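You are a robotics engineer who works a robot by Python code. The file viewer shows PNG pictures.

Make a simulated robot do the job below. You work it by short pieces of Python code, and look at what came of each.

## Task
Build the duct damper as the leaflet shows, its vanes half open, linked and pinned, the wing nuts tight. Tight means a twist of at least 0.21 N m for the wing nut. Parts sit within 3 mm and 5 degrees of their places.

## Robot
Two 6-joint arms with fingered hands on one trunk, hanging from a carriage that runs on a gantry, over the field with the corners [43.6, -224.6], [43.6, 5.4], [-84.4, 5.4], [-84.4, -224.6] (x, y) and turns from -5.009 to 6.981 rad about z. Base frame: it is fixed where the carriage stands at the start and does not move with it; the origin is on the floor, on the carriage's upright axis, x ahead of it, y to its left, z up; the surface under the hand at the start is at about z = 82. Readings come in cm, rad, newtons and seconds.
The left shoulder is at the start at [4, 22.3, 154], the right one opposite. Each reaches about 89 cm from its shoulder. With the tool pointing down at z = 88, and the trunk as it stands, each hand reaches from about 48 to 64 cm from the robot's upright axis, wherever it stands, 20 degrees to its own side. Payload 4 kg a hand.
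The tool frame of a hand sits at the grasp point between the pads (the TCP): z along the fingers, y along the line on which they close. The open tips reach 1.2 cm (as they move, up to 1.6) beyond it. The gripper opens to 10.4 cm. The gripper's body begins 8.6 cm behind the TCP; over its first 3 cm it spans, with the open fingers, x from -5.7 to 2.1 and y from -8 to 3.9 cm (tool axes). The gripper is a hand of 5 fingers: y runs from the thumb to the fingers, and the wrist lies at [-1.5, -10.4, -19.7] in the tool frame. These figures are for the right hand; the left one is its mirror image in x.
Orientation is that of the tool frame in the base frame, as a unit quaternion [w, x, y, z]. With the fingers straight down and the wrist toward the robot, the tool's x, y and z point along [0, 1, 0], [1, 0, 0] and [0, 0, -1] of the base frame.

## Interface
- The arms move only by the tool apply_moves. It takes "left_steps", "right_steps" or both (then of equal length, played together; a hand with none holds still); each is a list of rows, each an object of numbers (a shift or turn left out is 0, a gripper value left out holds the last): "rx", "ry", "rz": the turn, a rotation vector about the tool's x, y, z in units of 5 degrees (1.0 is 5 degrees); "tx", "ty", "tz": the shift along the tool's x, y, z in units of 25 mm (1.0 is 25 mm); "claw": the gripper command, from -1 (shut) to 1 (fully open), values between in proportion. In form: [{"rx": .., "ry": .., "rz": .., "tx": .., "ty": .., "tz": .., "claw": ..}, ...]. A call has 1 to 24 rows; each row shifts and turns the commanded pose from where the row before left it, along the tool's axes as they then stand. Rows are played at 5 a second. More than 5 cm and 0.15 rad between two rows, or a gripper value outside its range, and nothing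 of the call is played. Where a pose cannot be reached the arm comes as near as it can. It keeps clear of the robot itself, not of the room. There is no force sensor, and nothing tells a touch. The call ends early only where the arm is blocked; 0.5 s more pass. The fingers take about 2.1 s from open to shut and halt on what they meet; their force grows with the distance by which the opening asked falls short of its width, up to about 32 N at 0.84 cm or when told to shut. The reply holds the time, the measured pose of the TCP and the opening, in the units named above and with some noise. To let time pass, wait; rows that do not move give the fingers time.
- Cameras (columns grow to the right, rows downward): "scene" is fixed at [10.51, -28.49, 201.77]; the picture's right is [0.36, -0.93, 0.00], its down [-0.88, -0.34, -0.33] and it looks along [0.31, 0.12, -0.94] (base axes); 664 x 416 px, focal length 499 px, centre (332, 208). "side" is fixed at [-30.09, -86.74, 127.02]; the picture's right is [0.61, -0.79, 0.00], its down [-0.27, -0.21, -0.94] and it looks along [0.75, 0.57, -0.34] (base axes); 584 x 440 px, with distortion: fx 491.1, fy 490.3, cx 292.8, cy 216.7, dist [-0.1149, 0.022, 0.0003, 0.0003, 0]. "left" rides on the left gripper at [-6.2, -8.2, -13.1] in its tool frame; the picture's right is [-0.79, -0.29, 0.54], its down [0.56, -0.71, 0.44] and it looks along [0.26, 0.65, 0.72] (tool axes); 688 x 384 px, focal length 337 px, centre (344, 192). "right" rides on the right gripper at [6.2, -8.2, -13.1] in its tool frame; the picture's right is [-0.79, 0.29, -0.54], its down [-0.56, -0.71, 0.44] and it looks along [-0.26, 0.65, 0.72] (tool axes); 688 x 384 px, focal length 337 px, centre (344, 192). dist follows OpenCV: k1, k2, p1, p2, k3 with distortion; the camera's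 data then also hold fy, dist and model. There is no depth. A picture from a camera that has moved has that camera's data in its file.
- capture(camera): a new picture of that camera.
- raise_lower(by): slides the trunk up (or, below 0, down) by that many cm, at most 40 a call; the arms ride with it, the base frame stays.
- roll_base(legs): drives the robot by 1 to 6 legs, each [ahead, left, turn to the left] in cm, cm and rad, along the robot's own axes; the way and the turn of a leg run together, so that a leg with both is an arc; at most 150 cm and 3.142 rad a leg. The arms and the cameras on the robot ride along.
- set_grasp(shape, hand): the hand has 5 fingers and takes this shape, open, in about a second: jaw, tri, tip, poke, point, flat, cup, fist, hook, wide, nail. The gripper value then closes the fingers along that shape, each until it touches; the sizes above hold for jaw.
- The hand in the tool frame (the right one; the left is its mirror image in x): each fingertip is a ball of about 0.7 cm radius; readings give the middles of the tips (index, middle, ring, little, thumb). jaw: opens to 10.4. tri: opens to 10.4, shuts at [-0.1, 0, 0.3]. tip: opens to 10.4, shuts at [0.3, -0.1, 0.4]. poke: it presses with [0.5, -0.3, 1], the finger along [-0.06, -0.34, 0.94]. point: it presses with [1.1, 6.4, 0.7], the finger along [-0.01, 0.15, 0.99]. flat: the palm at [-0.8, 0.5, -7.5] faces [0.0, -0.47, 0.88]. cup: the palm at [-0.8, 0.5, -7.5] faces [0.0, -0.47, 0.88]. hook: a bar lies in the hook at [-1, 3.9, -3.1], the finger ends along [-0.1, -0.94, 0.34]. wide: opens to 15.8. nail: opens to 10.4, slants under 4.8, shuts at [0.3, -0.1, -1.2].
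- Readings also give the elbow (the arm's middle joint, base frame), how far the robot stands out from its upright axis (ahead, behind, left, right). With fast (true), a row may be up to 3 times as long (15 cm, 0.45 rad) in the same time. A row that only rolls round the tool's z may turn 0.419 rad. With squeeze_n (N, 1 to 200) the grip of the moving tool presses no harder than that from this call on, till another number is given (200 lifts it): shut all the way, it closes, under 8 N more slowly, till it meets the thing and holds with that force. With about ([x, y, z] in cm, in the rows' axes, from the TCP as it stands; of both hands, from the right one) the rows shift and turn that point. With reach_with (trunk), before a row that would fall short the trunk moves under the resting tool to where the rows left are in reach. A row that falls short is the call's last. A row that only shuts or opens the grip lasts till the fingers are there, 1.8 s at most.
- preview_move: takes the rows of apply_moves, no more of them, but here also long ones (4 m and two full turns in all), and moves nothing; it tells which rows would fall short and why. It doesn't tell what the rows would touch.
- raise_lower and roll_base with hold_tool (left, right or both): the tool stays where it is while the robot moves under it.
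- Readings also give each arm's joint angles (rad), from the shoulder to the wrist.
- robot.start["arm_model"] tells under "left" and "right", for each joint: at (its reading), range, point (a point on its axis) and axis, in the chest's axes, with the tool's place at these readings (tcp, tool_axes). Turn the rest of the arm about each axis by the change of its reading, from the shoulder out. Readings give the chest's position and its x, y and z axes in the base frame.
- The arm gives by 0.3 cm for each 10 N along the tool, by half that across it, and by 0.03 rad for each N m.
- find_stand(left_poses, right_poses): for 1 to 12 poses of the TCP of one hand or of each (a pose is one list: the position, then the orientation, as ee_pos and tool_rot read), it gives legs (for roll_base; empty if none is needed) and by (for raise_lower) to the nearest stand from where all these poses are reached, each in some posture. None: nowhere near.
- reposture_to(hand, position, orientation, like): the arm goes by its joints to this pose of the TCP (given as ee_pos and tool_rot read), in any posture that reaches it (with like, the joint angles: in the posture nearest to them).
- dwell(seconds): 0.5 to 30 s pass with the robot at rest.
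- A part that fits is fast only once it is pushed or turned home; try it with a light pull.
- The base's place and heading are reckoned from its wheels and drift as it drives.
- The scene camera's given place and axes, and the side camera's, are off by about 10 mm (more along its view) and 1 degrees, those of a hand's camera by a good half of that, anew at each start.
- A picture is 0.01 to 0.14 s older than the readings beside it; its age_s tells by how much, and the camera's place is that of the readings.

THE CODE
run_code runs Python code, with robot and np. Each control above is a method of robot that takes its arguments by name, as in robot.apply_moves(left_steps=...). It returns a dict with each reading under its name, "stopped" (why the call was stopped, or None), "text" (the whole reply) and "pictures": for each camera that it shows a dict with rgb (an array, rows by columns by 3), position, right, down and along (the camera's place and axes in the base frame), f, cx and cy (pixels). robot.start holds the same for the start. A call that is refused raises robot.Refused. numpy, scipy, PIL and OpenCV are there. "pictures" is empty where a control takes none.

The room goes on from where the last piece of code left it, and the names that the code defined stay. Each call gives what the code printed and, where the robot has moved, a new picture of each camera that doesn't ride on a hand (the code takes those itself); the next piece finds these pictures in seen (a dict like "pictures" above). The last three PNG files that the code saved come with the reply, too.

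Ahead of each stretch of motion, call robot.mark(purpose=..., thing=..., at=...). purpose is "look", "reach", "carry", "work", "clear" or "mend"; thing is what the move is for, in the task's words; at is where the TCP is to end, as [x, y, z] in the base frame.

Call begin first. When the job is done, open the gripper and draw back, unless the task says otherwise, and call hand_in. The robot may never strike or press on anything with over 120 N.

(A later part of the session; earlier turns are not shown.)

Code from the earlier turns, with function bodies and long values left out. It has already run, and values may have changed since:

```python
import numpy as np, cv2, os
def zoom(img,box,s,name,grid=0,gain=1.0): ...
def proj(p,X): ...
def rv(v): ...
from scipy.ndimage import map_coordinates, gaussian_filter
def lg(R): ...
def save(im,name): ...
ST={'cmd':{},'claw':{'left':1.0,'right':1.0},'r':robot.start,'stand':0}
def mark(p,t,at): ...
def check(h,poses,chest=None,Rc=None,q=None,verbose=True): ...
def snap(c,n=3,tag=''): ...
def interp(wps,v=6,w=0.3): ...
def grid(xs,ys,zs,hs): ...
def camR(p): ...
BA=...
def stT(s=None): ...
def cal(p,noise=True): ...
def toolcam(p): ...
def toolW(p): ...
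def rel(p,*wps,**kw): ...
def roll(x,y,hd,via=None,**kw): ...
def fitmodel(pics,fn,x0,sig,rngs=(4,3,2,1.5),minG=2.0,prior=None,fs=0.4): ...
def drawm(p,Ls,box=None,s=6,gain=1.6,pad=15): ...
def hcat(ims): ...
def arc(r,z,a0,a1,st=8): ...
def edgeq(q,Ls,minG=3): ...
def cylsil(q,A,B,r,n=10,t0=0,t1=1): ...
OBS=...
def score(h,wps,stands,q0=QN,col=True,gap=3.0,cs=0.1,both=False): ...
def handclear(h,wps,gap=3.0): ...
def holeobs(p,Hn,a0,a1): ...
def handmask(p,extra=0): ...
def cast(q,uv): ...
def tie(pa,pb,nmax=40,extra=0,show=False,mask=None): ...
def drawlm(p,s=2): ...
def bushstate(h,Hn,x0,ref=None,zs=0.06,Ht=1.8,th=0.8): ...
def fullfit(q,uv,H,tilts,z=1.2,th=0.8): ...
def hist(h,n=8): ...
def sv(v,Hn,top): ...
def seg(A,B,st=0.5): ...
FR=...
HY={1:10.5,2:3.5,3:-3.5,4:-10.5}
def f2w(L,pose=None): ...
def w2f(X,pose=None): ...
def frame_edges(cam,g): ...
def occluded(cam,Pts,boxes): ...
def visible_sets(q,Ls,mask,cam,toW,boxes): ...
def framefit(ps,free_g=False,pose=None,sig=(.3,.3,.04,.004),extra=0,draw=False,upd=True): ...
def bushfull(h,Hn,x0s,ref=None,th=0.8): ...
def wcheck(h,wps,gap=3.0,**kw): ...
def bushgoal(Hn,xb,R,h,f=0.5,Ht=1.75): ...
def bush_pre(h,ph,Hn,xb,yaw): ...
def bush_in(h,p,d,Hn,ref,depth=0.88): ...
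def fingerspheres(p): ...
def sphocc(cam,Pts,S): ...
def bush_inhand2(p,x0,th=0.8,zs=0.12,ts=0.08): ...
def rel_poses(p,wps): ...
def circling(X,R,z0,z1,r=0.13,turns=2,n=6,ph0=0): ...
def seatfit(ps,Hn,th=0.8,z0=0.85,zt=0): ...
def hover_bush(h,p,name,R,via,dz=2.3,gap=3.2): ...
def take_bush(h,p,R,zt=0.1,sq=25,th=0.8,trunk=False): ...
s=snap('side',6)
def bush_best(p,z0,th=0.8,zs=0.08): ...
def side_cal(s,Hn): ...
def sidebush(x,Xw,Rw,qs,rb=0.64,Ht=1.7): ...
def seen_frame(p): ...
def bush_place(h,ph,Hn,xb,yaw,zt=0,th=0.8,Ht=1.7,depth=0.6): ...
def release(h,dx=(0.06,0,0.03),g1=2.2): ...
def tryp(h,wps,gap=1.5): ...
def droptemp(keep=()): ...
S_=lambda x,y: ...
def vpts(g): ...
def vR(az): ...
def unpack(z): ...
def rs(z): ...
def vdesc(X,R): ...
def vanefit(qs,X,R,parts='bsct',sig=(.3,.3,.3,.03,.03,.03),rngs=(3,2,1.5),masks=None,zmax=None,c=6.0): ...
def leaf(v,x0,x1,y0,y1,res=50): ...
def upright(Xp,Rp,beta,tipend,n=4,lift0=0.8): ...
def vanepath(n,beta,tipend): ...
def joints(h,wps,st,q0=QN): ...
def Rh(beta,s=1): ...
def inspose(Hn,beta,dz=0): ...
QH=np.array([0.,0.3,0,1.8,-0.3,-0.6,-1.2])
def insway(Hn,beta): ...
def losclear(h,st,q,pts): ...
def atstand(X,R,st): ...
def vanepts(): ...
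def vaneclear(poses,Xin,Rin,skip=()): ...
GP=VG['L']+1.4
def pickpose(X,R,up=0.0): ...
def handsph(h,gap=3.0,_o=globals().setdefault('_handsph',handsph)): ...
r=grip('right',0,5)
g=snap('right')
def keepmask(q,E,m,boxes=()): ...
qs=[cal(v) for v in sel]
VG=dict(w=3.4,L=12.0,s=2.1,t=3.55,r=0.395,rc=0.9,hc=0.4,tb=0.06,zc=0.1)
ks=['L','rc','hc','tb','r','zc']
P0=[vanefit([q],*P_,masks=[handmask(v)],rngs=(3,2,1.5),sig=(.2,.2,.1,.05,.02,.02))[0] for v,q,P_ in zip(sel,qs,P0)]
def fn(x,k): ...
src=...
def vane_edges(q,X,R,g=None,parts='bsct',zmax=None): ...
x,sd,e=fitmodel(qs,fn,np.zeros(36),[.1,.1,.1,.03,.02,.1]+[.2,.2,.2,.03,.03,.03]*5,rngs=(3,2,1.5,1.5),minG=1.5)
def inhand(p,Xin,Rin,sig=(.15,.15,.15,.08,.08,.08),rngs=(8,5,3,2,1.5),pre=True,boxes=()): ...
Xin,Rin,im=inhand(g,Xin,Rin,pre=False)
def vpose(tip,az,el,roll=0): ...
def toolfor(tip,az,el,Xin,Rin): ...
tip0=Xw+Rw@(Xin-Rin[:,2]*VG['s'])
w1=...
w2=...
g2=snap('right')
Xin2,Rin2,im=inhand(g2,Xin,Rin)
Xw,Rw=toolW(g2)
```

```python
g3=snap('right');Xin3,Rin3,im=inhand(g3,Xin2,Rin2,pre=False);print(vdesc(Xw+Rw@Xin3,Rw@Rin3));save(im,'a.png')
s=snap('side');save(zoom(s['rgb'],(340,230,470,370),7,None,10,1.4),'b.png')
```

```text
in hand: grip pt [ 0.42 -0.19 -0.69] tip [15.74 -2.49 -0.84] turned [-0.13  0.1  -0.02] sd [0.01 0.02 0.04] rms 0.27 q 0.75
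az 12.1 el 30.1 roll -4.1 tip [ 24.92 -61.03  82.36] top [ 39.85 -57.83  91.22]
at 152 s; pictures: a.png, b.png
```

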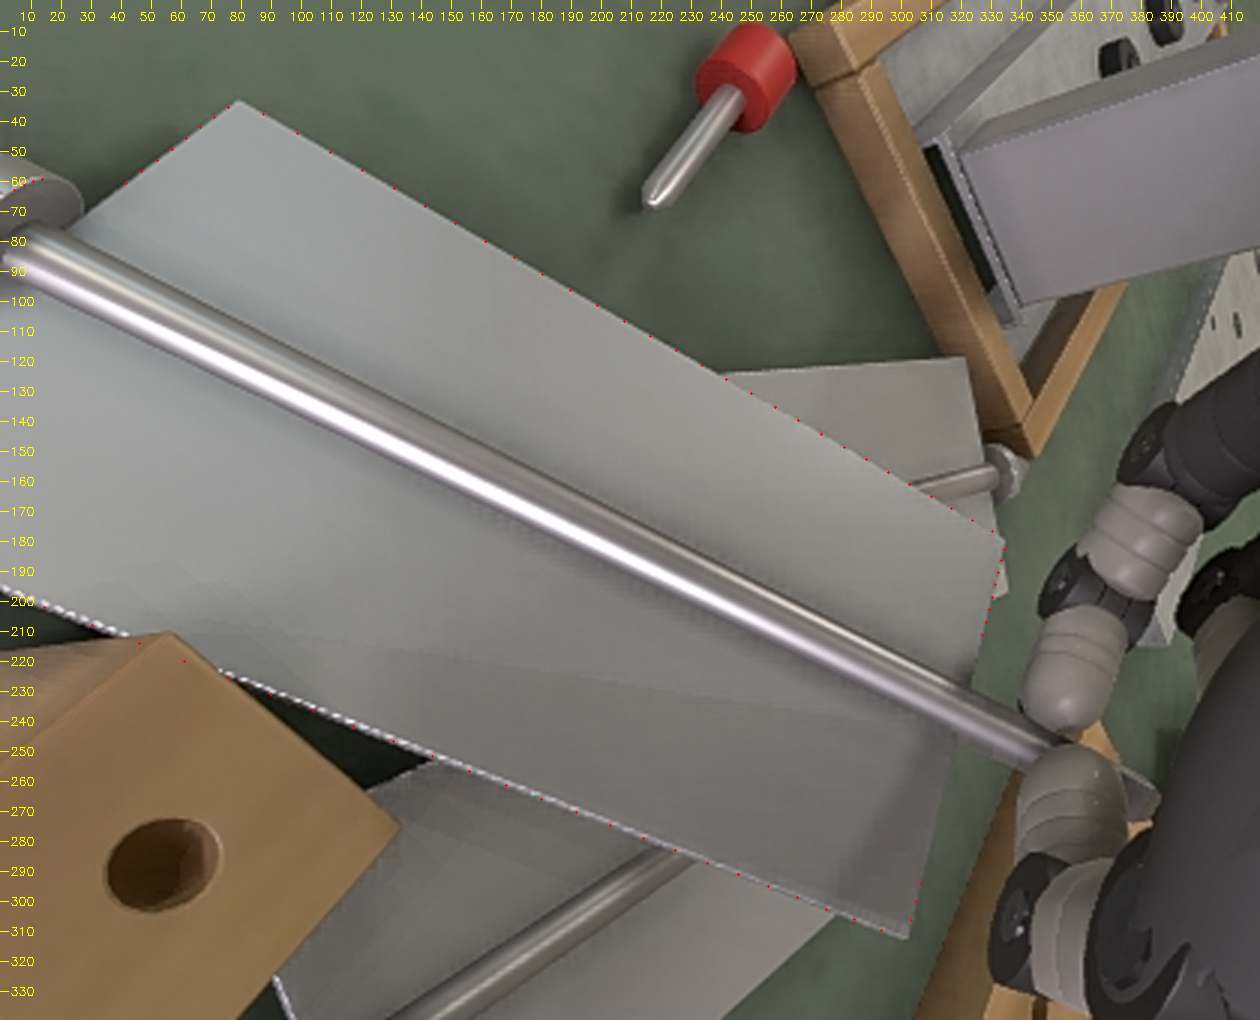

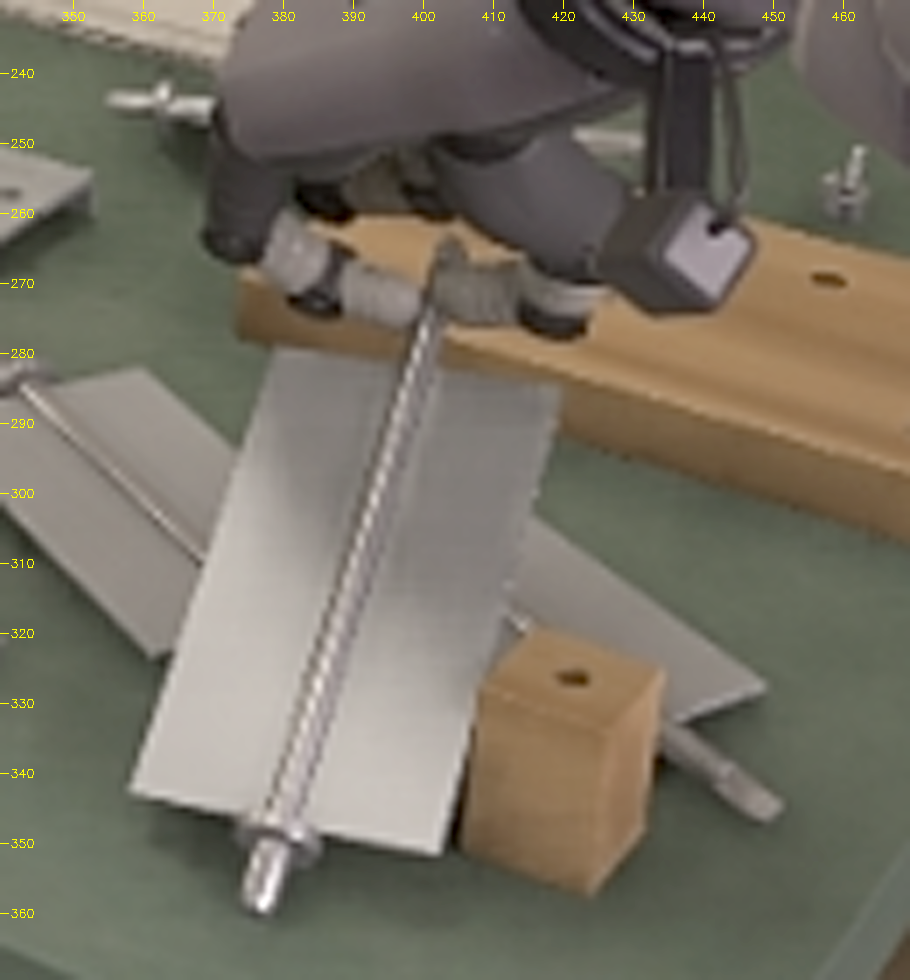

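```python
Xin,Rin=Xin3,Rin3;print(ST['r']['right_joint angles'])
t0=np.array([24.95,-61.0,82.4])
for prof in ([(15,42),(5,55),(-15,68),(-32,80),(-38,90)],[(15,42),(-5,52),(-28,62),(-38,76),(-38,90)],[(15,42),(0,52),(-22,64),(-38,78),(-45,90)]):
    ws=[toolfor(t0,a,e,Xin,Rin) for a,e in prof]+[toolfor([26,-58,88],prof[-1][0],90,Xin,Rin)]
    print(vaneclear(ws,Xin,Rin,('table',)),handclear('right',ws,.8));Q,E=check('right',rel_poses(g3,interp([(Xw,Rw)]+ws,3,0.12)))
```

```text
[-0.091, 0.735, 0.0, 1.548, 1.019, -0.675, -1.169]
(0.11, 0, 2, 'block') (7.15, 0, 9, 'block')
right max err 0.66 margins [0.63 0.56 0.77 1.02 1.08 1.49] min|q5| 0.02 max dq 1.47 end [-0.32  0.16  0.    1.68 -1.73 -0.88  0.47]
(0.11, 0, 2, 'block') (7.13, 1, 9, 'block')
right max err 0.02 margins [0.68 0.56 0.78 1.02 1.08 1.68] min|q5| 0.16 max dq 0.83 end [-0.32  0.16  0.    1.68 -1.73 -0.88  0.47]
(0.11, 0, 2, 'block') (7.15, 0, 9, 'block')
right max err 0.06 margins [0.67 0.5  0.78 1.06 0.99 1.68] min|q5| 0.09 max dq 0.90 end [-0.26  0.1   0.    1.63 -1.73 -0.97  0.41]
at 152 s; pictures: none, as the robot has not moved
```

```python
prof=[(15,40),(13,47),(-10,48),(-30,53),(-42,65),(-42,78),(-40,90)]
ws=[toolfor(t0,a,e,Xin,Rin) for a,e in prof]+[toolfor([26,-58,88],prof[-1][0],90,Xin,Rin)]
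print([vaneclear(ws[i:i+2],Xin,Rin,('table',)) for i in range(6)],handclear('right',ws,.8));Q,E=check('right',rel_poses(g3,interp([(Xw,Rw)]+ws,3,0.12)));print(Q[:,[1,4,5,6]].T)
```

```text
[(0.02, 0, 2, 'block'), (0.5, 0, 2, 'block'), (0.92, 0, 12, 'block'), (1.65, 0, 21, 'block'), (2.85, 0, 30, 'block'), (4.02, 0, 29, 'block')] (6.99, 0, 9, 'block')
right max err 0.02 margins [0.71 0.54 0.76 1.03 1.05 1.66] min|q5| 0.23 max dq 0.37 end [-0.31  0.14  0.    1.67 -1.73 -0.9   0.45]
[[ 0.73  0.78  0.83  0.83  0.82  0.76  0.72  0.7   0.69  0.66  0.62  0.57  0.49  0.42  0.35  0.29  0.24  0.21  0.18  0.17  0.16  0.14]
 [ 1.02  1.09  1.19  1.09  0.94  0.57  0.21 -0.13 -0.39 -0.59 -0.68 -0.75 -0.87 -0.99 -1.12 -1.31 -1.49 -1.67 -1.83 -1.8  -1.76 -1.73]
 [-0.69 -0.57 -0.45 -0.35 -0.27 -0.24 -0.23 -0.24 -0.28 -0.39 -0.52 -0.64 -0.72 -0.8  -0.87 -0.88 -0.9  -0.92 -0.95 -0.93 -0.92 -0.9 ]
 [-1.18 -1.24 -1.34 -1.26 -1.16 -0.82 -0.47 -0.11  0.17  0.37  0.44  0.48  0.48  0.48  0.49  0.53  0.57  0.63  0.68  0.61  0.53  0.45]]
at 152 s; pictures: none, as the robot has not moved
```

```python
rel(g3,*ws[:6],v=2.4,w=0.09)
g4=snap('right');print(g4['tips'][[0,4]]);Xin4,Rin4,im=inhand(g4,Xin,Rin);Xw,Rw=toolW(g4);print(vdesc(Xw+Rw@Xin4,Rw@Rin4));save(im,'a.png');save(drawlm(g4),'b.png')
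```

```text
right t=156.1 pos [ 28.09 -63.7   97.51] err [-0.09  0.11 -0.09] rot err(deg) [ 0.52 -0.34 -0.52] gap 0.22 
[[ 0.65  0.57 -1.21]
 [ 0.02 -1.11 -1.22]]
in hand: grip pt [ 0.38 -0.18 -0.56] tip [15.65 -2.83 -0.97] turned [-1.91  1.25 -1.25] sd [0.01 0.03 0.04] rms 0.24 q 0.81
az -36.7 el 77.2 roll -0.7 tip [ 24.66 -61.14  82.12] top [ 27.79 -63.47  99.33]
at 156 s; pictures: scene, side, a.png, b.png
```

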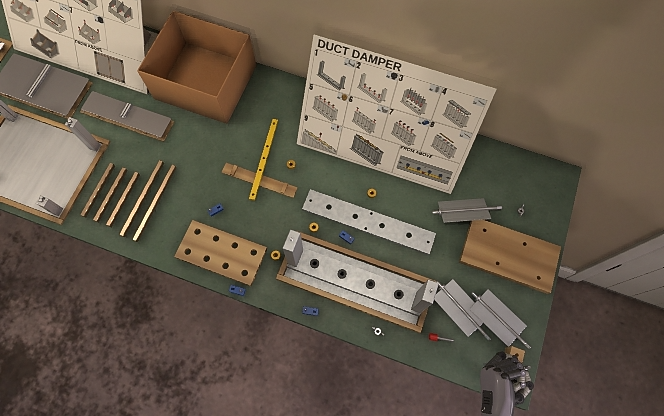

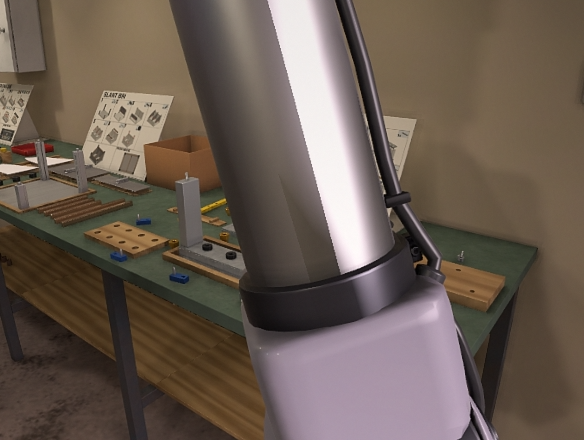

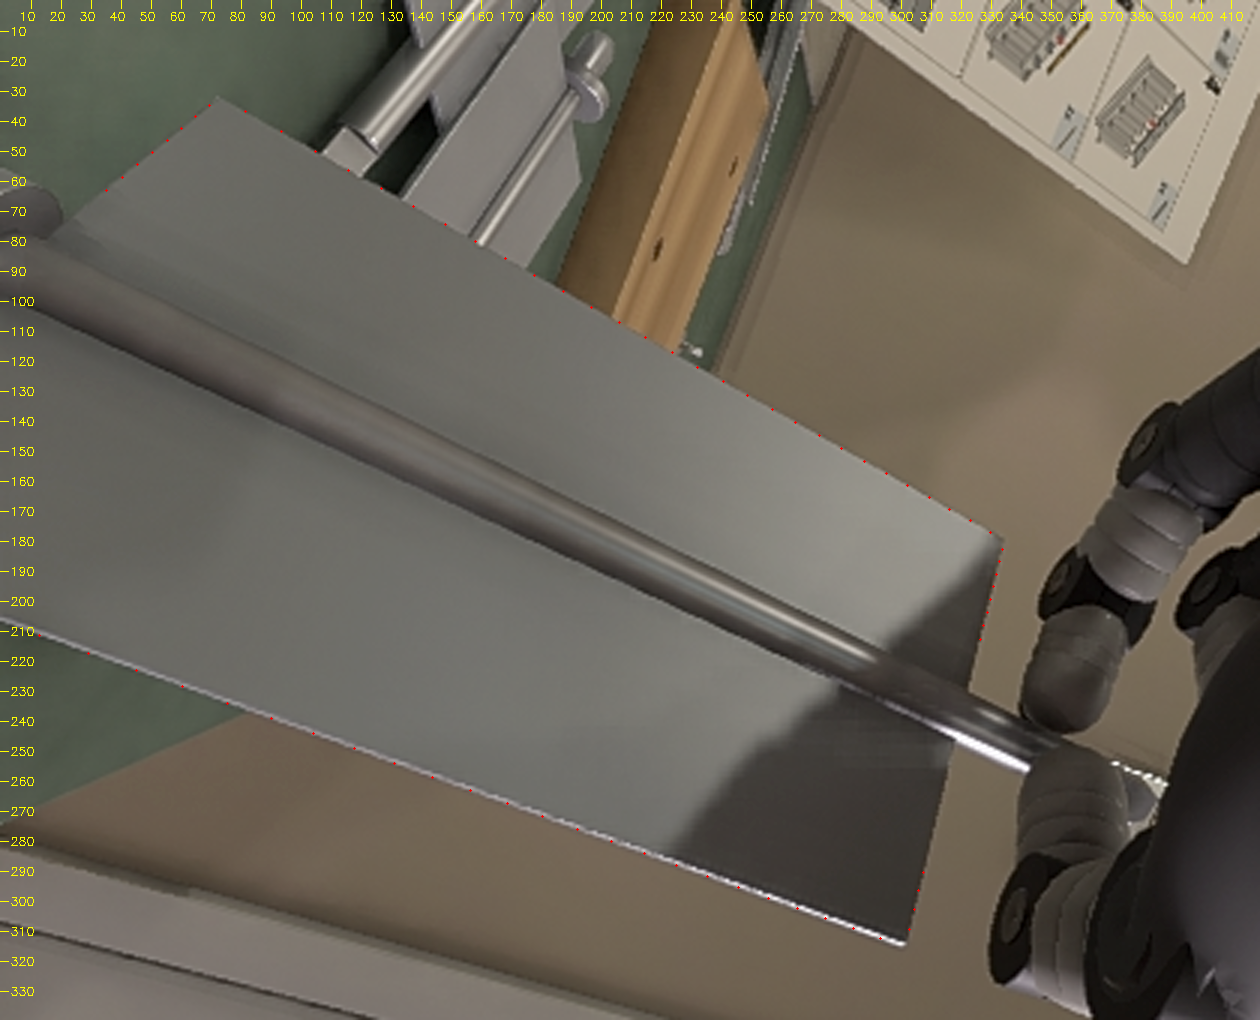

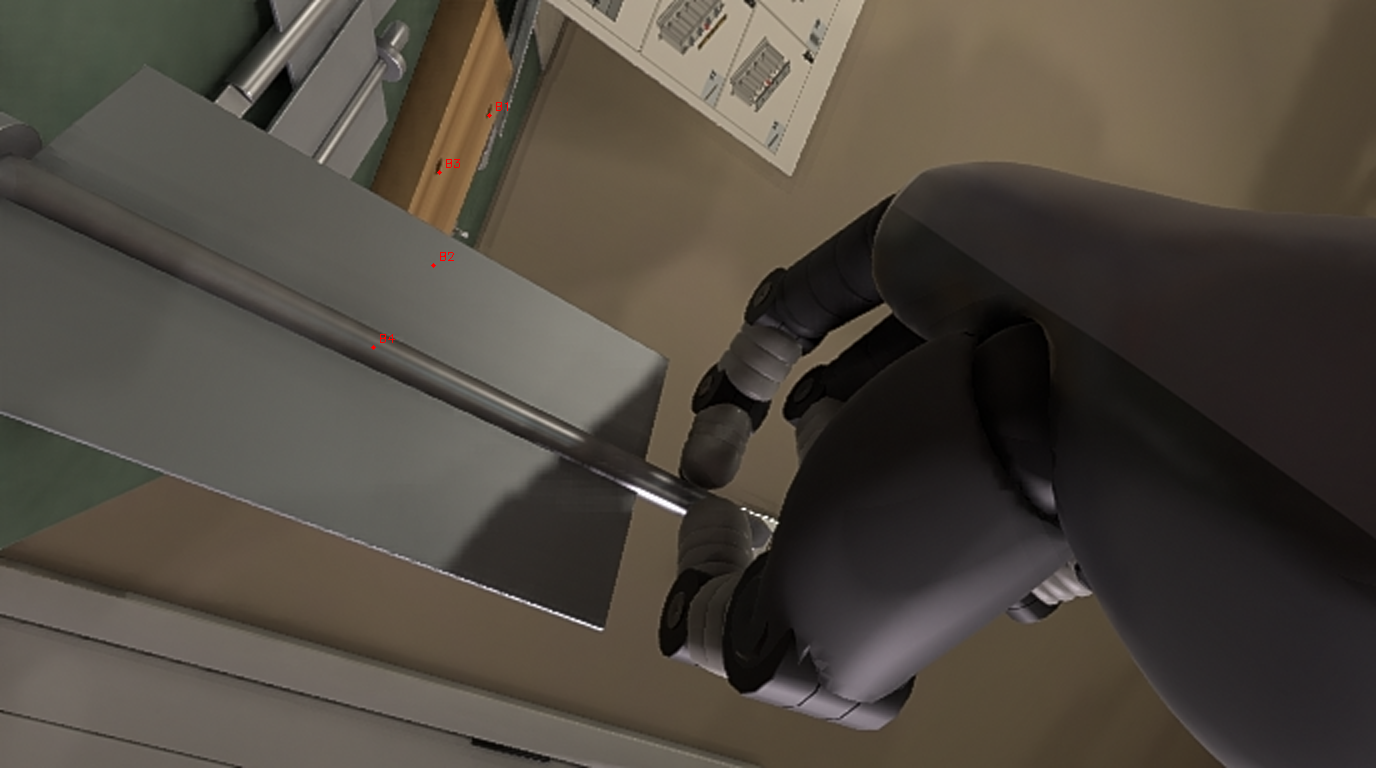

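```python
Xin,Rin=Xin4,Rin4
def hole(Hn,z=0): return f2w([0,HY[Hn],0])*[1,1,0]+[0,0,85.2+z]
def insway(Hn,beta): return [toolfor(hole(Hn,3)+[-8,4,0],beta,90,Xin,Rin),toolfor(hole(Hn,1.2),beta,90,Xin,Rin),toolfor(hole(Hn,-1.6),beta,90,Xin,Rin)]
wp=insway(4,-36);G=grid(range(-44,-28,2),range(-34,-12,3),(140.2,),(45,50));M=score('right',wp,G,QH)
for j in np.argsort(-M)[:6]: print(G[j],round(M[j],2),losclear('right',G[j],joints('right',wp,G[j],QH)[-1,:7],[hole(4,z) for z in(0,8,14)]))
print(handclear('right',wp,2.0))
w=[toolfor([24.8,-61,82.9],-40,90,Xin,Rin),toolfor([25,-60,88],-40,90,Xin,Rin)]
mark('carry','vane',wp[1][0])
rel(g4,*w,v=2.4,w=0.09)
roll(-38,-25,49)
g5=snap('right');print(g5['tips'][[0,4]]);Xin5,Rin5,im=inhand(g5,Xin,Rin);Xw,Rw=toolW(g5);print(vdesc(Xw+Rw@Xin5,Rw@Rin5));save(im,'a.png');save(drawlm(g5),'b.png')
```

```text
[-40.  -25.  140.2  50. ] 0.72 6.83191480349252
[-42.  -22.  140.2  50. ] 0.72 6.8124214428922425
[-42.  -25.  140.2  50. ] 0.7 6.961083202533059
[-40.  -22.  140.2  50. ] 0.7 6.89405475683726
[-38.  -19.  140.2  45. ] 0.7 6.851866412839366
[-38.  -25.  140.2  50. ] 0.69 5.6968081927289465
(1.35, 9, 9, 'postR')
right t=157.8 pos [ 25.61 -60.45 103.85] err [-0.1   0.11 -0.14] rot err(deg) [ 0.46 -0.06 -0.64] gap 0.25 
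legs [[18.69, 24.87, 0.07]] chest [-37.95 -25.66 140.26] 49.55 [-37.91, -25.66, 0.861] None
left t=160.2 pos [-37.61  35.97 102.71] err [ 0.01 -0.02  0.04] rot err(deg) [ 0.34 -0.04 -0.28] gap 3.36 
right t=160.2 pos [ 20.27 -26.02 103.98] err [-0.09  0.02 -0.03] rot err(deg) [ 0.47 -0.17 -0.04] gap 0.25 
[[ 0.65  0.57 -1.21]
 [ 0.09 -1.02 -1.33]]
in hand: grip pt [ 0.56 -0.15 -0.58] tip [15.87 -2.53 -1.16] turned [3.07 0.13 0.88] sd [0.01 0.02 0.05] rms 0.25 q 0.90
az -82.9 el 88.9 roll 0.8 tip [ 19.82 -25.27  87.77] top [ 19.86 -25.6  105.41]
at 160 s; pictures: scene, side, a.png, b.png
```

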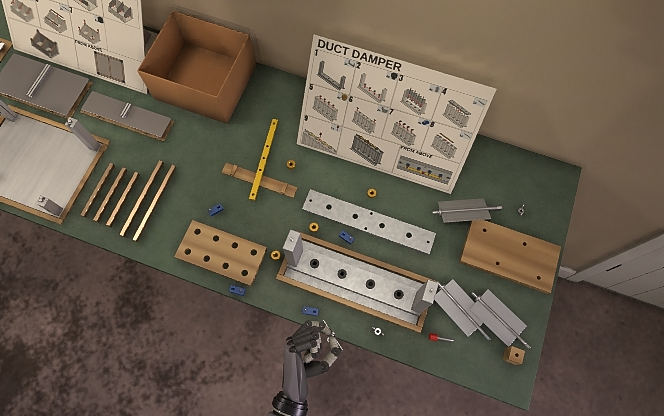

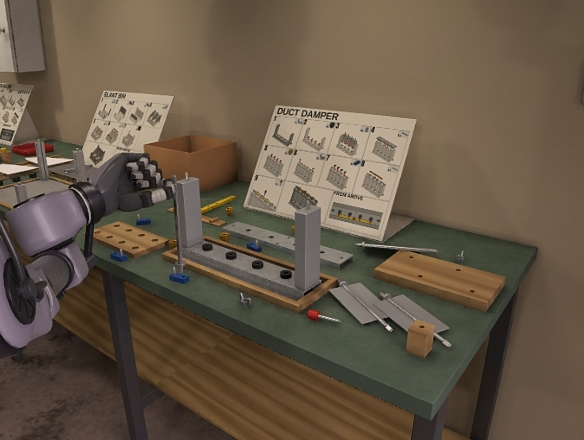

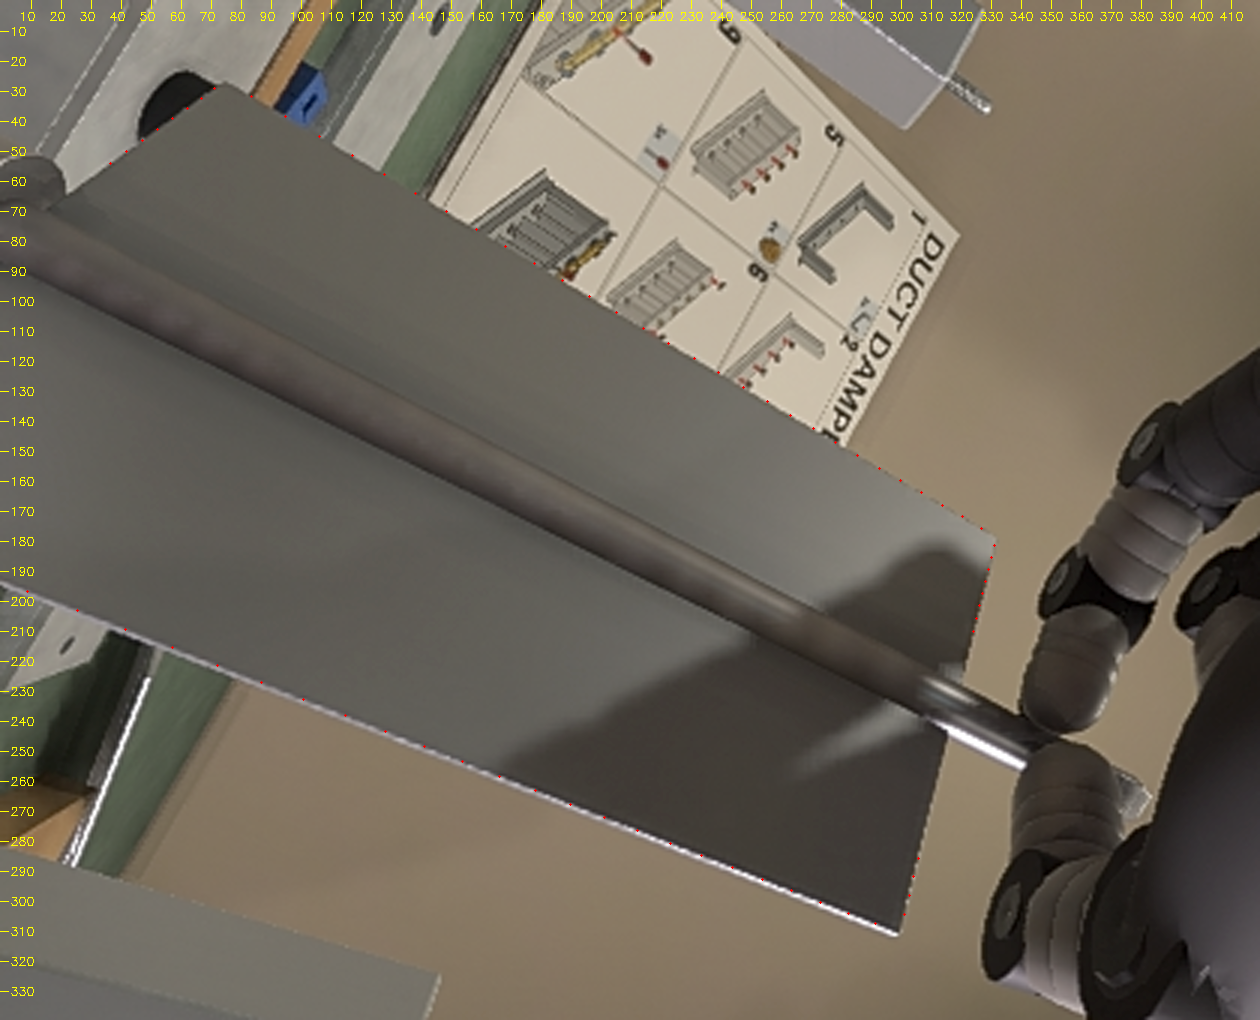

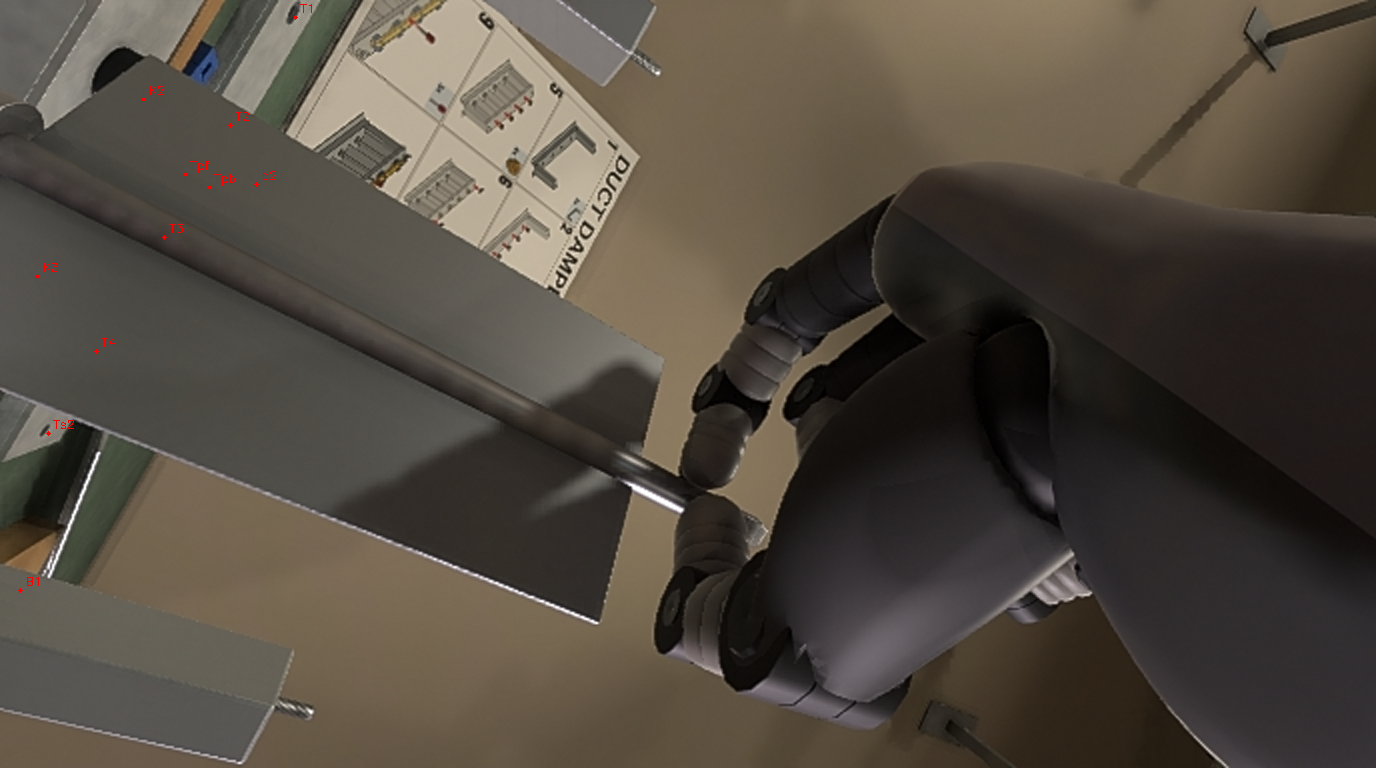

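```python
src='''
def vanemask(p,Xin,Rin,pad=7):
    tc=toolcam(p);m=np.zeros(p['rgb'].shape[:2],np.uint8)
    for P_ in([[-3.41,0,0],[3.41,0,0],[3.41,0,12],[-3.41,0,12]],[[x,y,z] for x in(-.9,.9) for y in(-.9,.9) for z in(-2.1,0)]):
        uv=proj(tc,np.array(P_,float)@Rin.T+Xin);cv2.fillConvexPoly(m,cv2.convexHull(np.clip(uv,-3000,3000).astype(np.int32)),1)
    return (cv2.dilate(m,np.ones((2*pad+1,2*pad+1),np.uint8))>0)
def post_edges(q,g=None):
    a,yi,yo,w,ht,rb=FR['g'] if g is None else g;cam=w2f(q['position']);L=[]
    for sg in(1,-1):
        cs=[np.array([sx*(a-rb),sg*y,0]) for sx in(1,-1) for y in(yi+rb,yo-rb)];c0=np.mean(cs,0);v0=(c0-cam)[:2];ang=[np.cross(np.r_[v0,0],np.r_[(c-cam)[:2],0])[2]/np.linalg.norm((c-cam)[:2]) for c in cs]
        for i,s in((int(np.argmax(ang)),1),(int(np.argmin(ang)),-1)):
            v=(cs[i]-cam)[:2];v/=np.linalg.norm(v);o=cs[i]+s*rb*np.array([-v[1],v[0],0]);L.append(np.linspace(o+[0,0,.6],o+[0,0,13.4],26))
        if not FR['top']:
            L+=cylsil(dict(q,position=cam),np.array([0,sg*15.45,14.75]),np.array([0,sg*15.45,15.55]),FR.get('rs',0.28),5)
            if cam[2]<ht:
                L.append(np.linspace([-a+.03,sg*(yi+.3),ht],[-a+.03,sg*(yo-.3),ht],6));L.append(np.linspace([-a+.3,sg*(yi+.03),ht],[a-.3,sg*(yi+.03),ht],10))
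    L.append(seg([-w,-13.8,0],[-w,13.8,0],0.7));L.append(seg([w,-13.8,0],[w,13.8,0],0.7))
    return [f2w(l) for l in L]
def movecam(q,x,c):
    A=rv(x[3:6]);q2=dict(q,position=A@(q['position']-c)+c+x[:3])
    for k in('right','down','along'): q2[k]=A@q[k]
    return q2
def camfit(p,mask,sig=(.1,.1,.08,.002,.002,.003),rngs=(5,3,2,1.5),stand=False,extra=None,occ=()):
    """nudge a hand picture's pose so that the frame falls where it shows; stores the nudge"""
    q=cal(p);c=q['position'].copy();E=post_edges(q)+(extra(q) if extra else []);keep=keepmask(q,E,mask,[np.array(OBS[n])+[.15,-.15,.15,-.15,0,-.2] for n in('postL','postR')]+list(occ));E=[L[i] for L,i in zip(E,keep) if i is not None]
    fn=lambda x,k:[(L-c-x[:3])@rv(x[3:6])+c for L in E]
    x,sd,e=fitmodel([q],fn,np.zeros(6),sig,rngs=rngs,minG=1.5);print('cam nudge',x[:3],np.degrees(x[3:]),'sd',sd[:3],np.degrees(sd[3:]),'rms %.2f q %.2f'%(e,edgeq(q,fn(x,0),2)))
    im=drawm(q,fn(x,0),(0,0,688,384),2,1.2);q2=movecam(q,x,c)
    if stand:
        s=p['stand'];A,t=stT(s);Ai=rv([0,0,x[5]]);A2=Ai@A;t2=Ai@(t-c)+c+x[:3]*[1,1,0];c0=np.array([35,-25,0.]);e_=t2-(c0-A2@c0);BA['stand'][s]=np.array([e_[0],e_[1],np.arctan2(A2[1,0],A2[0,0])]);BA['sc'][s]=BA['stand'][s].copy();print('stand',BA['stand'][s][:2],np.degrees(BA['stand'][s][2]))
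    q0=cal(p,noise=False);A,_=stT(p['stand']);BA['view'][p['id']]=np.r_[A.T@(q2['position']-q0['position']),A.T@lg(camR(q2)@camR(q0).T)]
    return im
'''
open('lib17.py','w').write(src);exec(src)
Xin,Rin=Xin5,Rin5
m=handmask(g5)|vanemask(g5,Xin,Rin)
im=camfit(g5,m,sig=(.5,.5,.08,.002,.002,.006),rngs=(8,5,3,2,1.5),stand=True);save(im,'a.png');print(FR['g'])
Xw,Rw=toolW(g5);print(vdesc(Xw+Rw@Xin,Rw@Rin))
s=snap('side');qs_=cal(s);E=vane_edges(qs_,Xw+Rw@Xin,Rw@Rin)+post_edges(qs_);save(drawm(qs_,E,(150,160,330,300),7,1.4),'b.png')
```

```text
cam nudge [-0.09  0.01 -0.03] [-0.16 -0.01 -0.09] sd [0.03 0.19 0.05] [0.04 0.09 0.29] rms 0.32 q 0.55
stand [-0.14  0.1 ] -0.14580232977541852
[ 2.27 14.21 16.6   2.8  14.1   0.15]
az -82.2 el 89.1 roll 0.7 tip [ 19.72 -25.3   87.74] top [ 19.76 -25.58 105.39]
at 160 s; pictures: a.png, b.png
```

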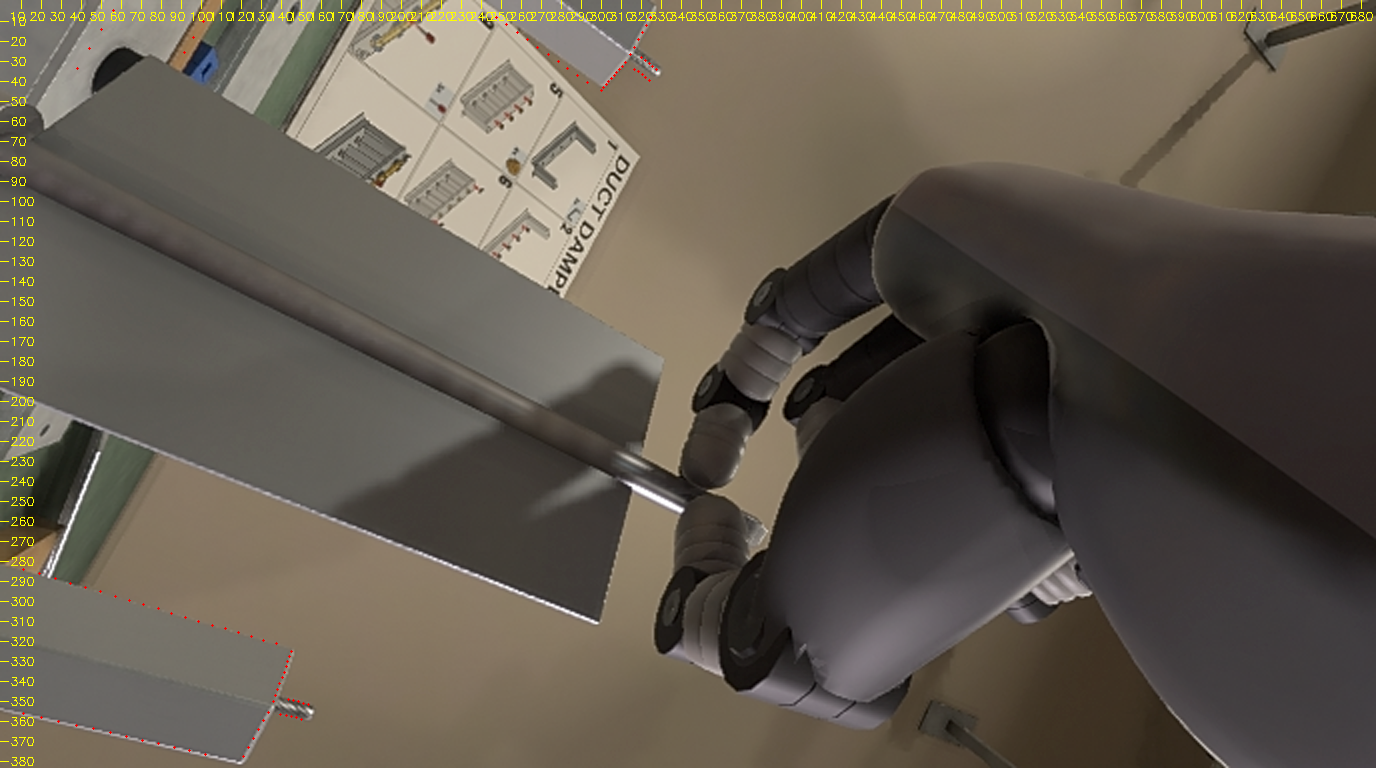

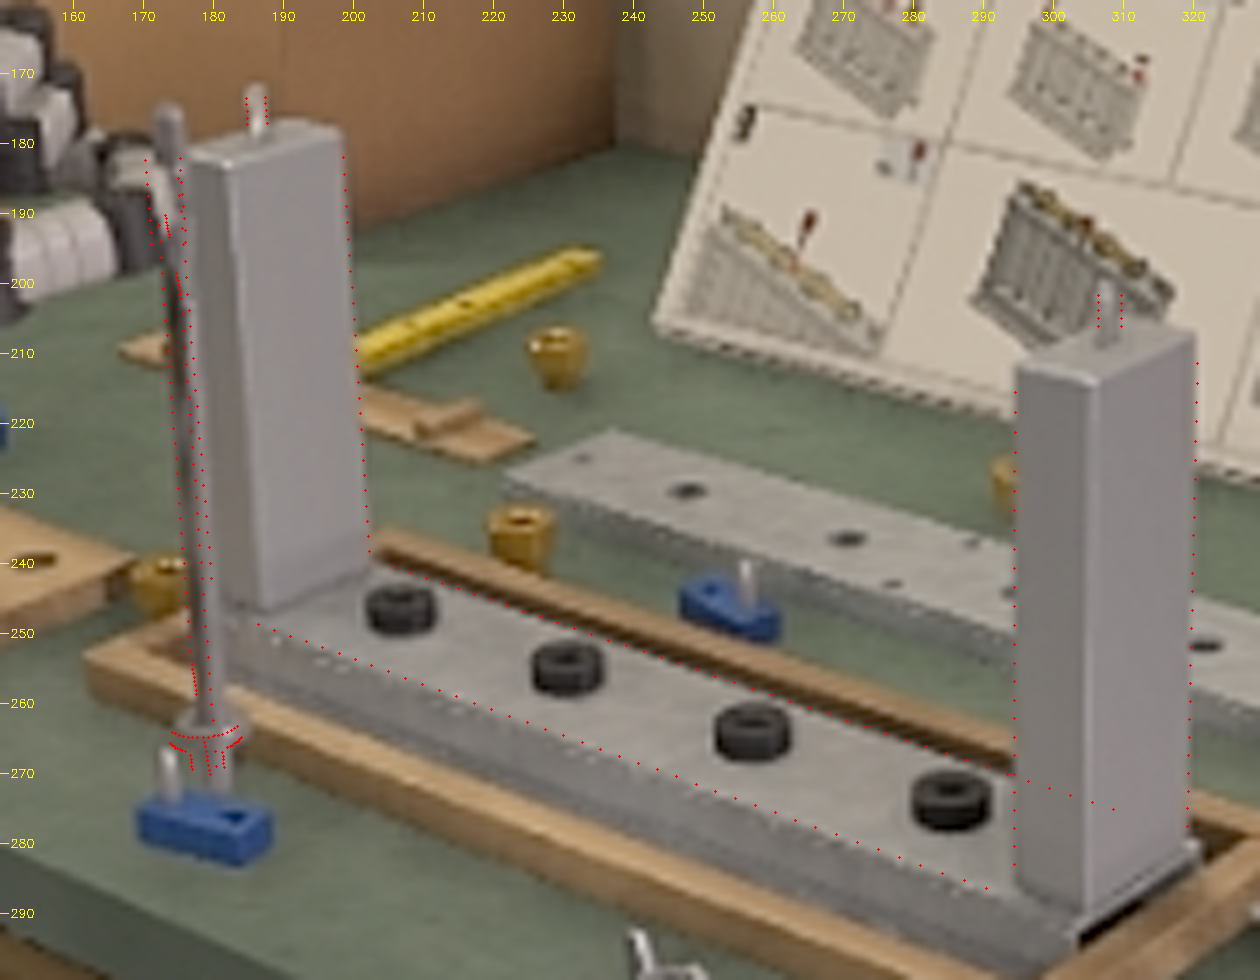

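```python
src='''
def edgesum(q,Ls,cap_=12):
    im=gaussian_filter(np.sqrt(q['rgb'].astype(np.float32)/255)*255,(.5,.5,0));tot=[]
    for L in Ls:
        uv=proj(q,L);t=np.gradient(uv,axis=0);t/=np.linalg.norm(t,axis=1)[:,None]+1e-9;N=np.c_[-t[:,1],t[:,0]]
        f=lambda Q:np.stack([map_coordinates(im[...,c],[Q[:,1],Q[:,0]],order=1,mode='nearest') for c in range(3)],-1)
        tot+=list(np.minimum(np.linalg.norm(f(uv+.6*N)-f(uv-.6*N),axis=1)/np.sqrt(3),cap_))
    return float(np.mean(tot))
def camfit(p,mask,sig=(.1,.1,.08,.002,.002,.003),rngs=(4,3,2,1.5),stand=False,extra=None,occ=(),ns=6):
    BA['view'].pop(p['id'],None)
    q=cal(p);c=q['position'].copy();E=post_edges(q)+(extra(q) if extra else []);keep=keepmask(q,E,mask,[np.array(OBS[n])+[.15,-.15,.15,-.15,0,-.2] for n in('postL','postR')]+list(occ));E=[L[i] for L,i in zip(E,keep) if i is not None]
    fn=lambda x,k:[(L-c-x[:3])@rv(x[3:6])+c for L in E];res=[];rs=np.random.RandomState(0)
    for i in range(ns):
        x,sd,e=fitmodel([q],fn,rs.randn(6)*np.array(sig)*0.7*(i>0),sig,rngs=rngs,minG=1.5,prior=np.zeros(6));res.append((edgesum(q,fn(x,0))-0.03*np.sum((x/sig)**2),x,sd,e))
    sc,x,sd,e=max(res,key=lambda r:r[0]);print('cam nudge',x[:3],np.degrees(x[3:]),'sd',sd[:3],np.degrees(sd[3:]),'rms %.2f q %.2f'%(e,edgeq(q,fn(x,0),2)),np.round(sorted(r[0] for r in res)[::-1][:5],1))
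    im=drawm(q,fn(x,0),(0,0,400,384),3,1.2);q2=movecam(q,x,c)
    if stand:
        s=p['stand'];A,t=stT(s);Ai=rv([0,0,x[5]]);A2=Ai@A;t2=Ai@(t-c)+c+x[:3]*[1,1,0];c0=np.array([35,-25,0.]);e_=t2-(c0-A2@c0);BA['stand'][s]=np.array([e_[0],e_[1],np.arctan2(A2[1,0],A2[0,0])]);BA['sc'][s]=BA['stand'][s].copy();print('stand',BA['stand'][s][:2],np.degrees(BA['stand'][s][2]))
    q0=cal(p,noise=False);A,_=stT(p['stand']);BA['view'][p['id']]=np.r_[A.T@(q2['position']-q0['position']),A.T@lg(camR(q2)@camR(q0).T)]
    return im
'''
open('lib17.py','a').write(src);exec(src)
im=camfit(g5,m,sig=(.4,.4,.08,.002,.002,.005),stand=True,ns=16);save(im,'a.png')
Xw,Rw=toolW(g5);print(vdesc(Xw+Rw@Xin,Rw@Rin))
E=vane_edges(qs_,Xw+Rw@Xin,Rw@Rin)+post_edges(qs_);save(drawm(qs_,E,(160,165,210,285),8,1.4),'b.png')
```

```text
cam nudge [ 0.22 -0.15 -0.08] [0.02 0.04 0.  ] sd [0.02 0.16 0.04] [0.04 0.09 0.25] rms 0.30 q 0.61 [9.1 9.1 9.  8.7 8.3]
stand [ 0.08 -0.04] -0.14471318800323427
az -81.0 el 88.9 roll 0.8 tip [ 19.93 -25.42  87.68] top [ 19.99 -25.76 105.33]
at 160 s; pictures: a.png, b.png
```

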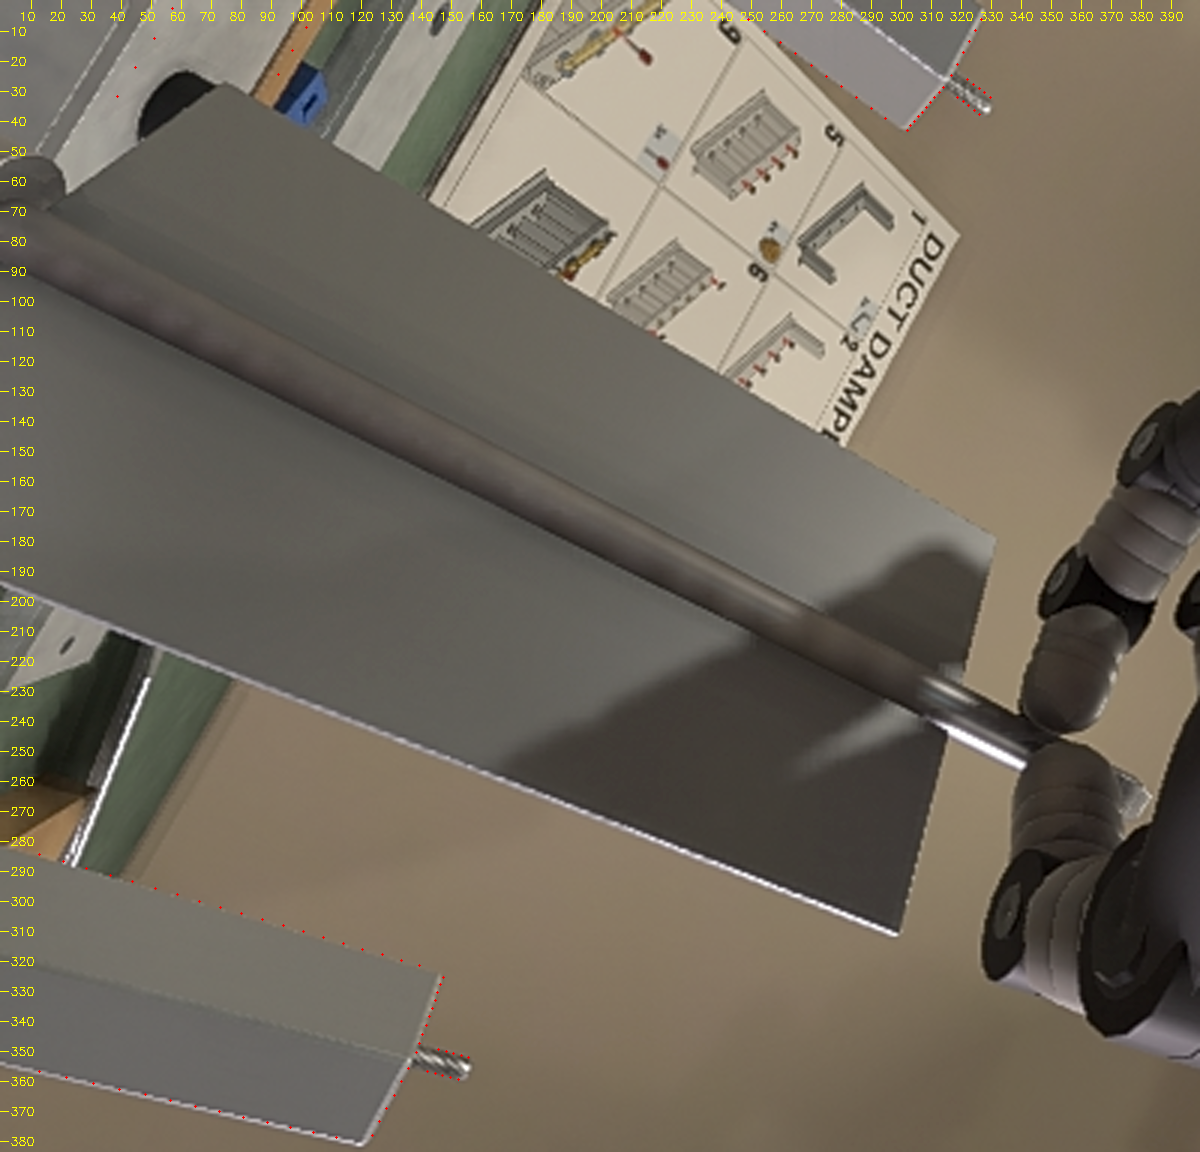

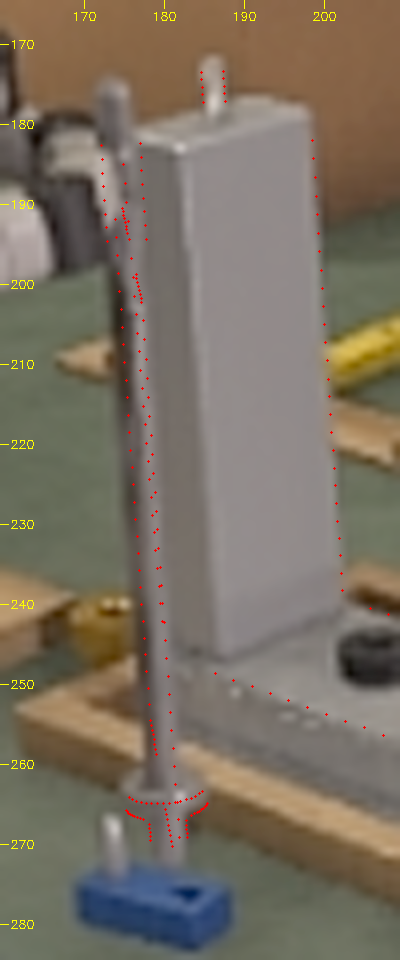

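```python
beta=-35;print(handclear('right',insway(4,beta),2.0))
w=[toolfor(hole(4,2.2)+[-5,3.2,0],beta,90,Xin,Rin),toolfor(hole(4,1.6)+[-1,.6,0],beta,90,Xin,Rin),toolfor(hole(4,0.7),beta,90,Xin,Rin)];print(vaneclear([(Xw,Rw)]+w,Xin,Rin))
rel(g5,*w,v=3.0)
h1=snap('right',2);s=snap('side',2);sc=snap('scene',1)
Xin,Rin,im=inhand(h1,Xin,Rin);im2=camfit(h1,handmask(h1)|vanemask(h1,Xin,Rin),sig=(.15,.15,.08,.002,.002,.003));Xw,Rw=toolW(h1);print(vdesc(Xw+Rw@Xin,Rw@Rin),hole(4));save(im2,'a.png')
qs_=cal(s);E=vane_edges(qs_,Xw+Rw@Xin,Rw@Rin)+[arc(1.1,0,0,350,15)+hole(4)];save(hcat([drawm(qs_,E,(265,190,315,285),10,1.4),zoom(s['rgb'],(270,250,305,285),25,None,10,1.5)]),'b.png')
```

```text
(1.28, 9, 9, 'postR')
(1.04, 14, 1, 'postR')
right t=162.2 pos [ 35.78 -36.68 101.9 ] err [ 0.04  0.15 -0.34] rot err(deg) [ 0.5  -0.1  -0.08] gap 0.25 
in hand: grip pt [ 0.57 -0.16 -0.59] tip [15.87 -2.59 -1.13] turned [-0.13 -0.13 -0.18] sd [0.01 0.03 0.05] rms 0.21 q 0.89
cam nudge [0.06 0.08 0.01] [ 0.08 -0.05  0.03] sd [0.07 0.06 0.04] [0.1  0.1  0.16] rms 0.31 q 0.79 [10.5 10.5 10.5 10.5 10.5]
az 107.4 el 89.6 roll -0.2 tip [ 35.33 -36.48  85.82] top [ 35.29 -36.38 103.47] [ 35.33 -36.56  85.2 ]
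at 162 s; pictures: scene, side, a.png, b.png
```

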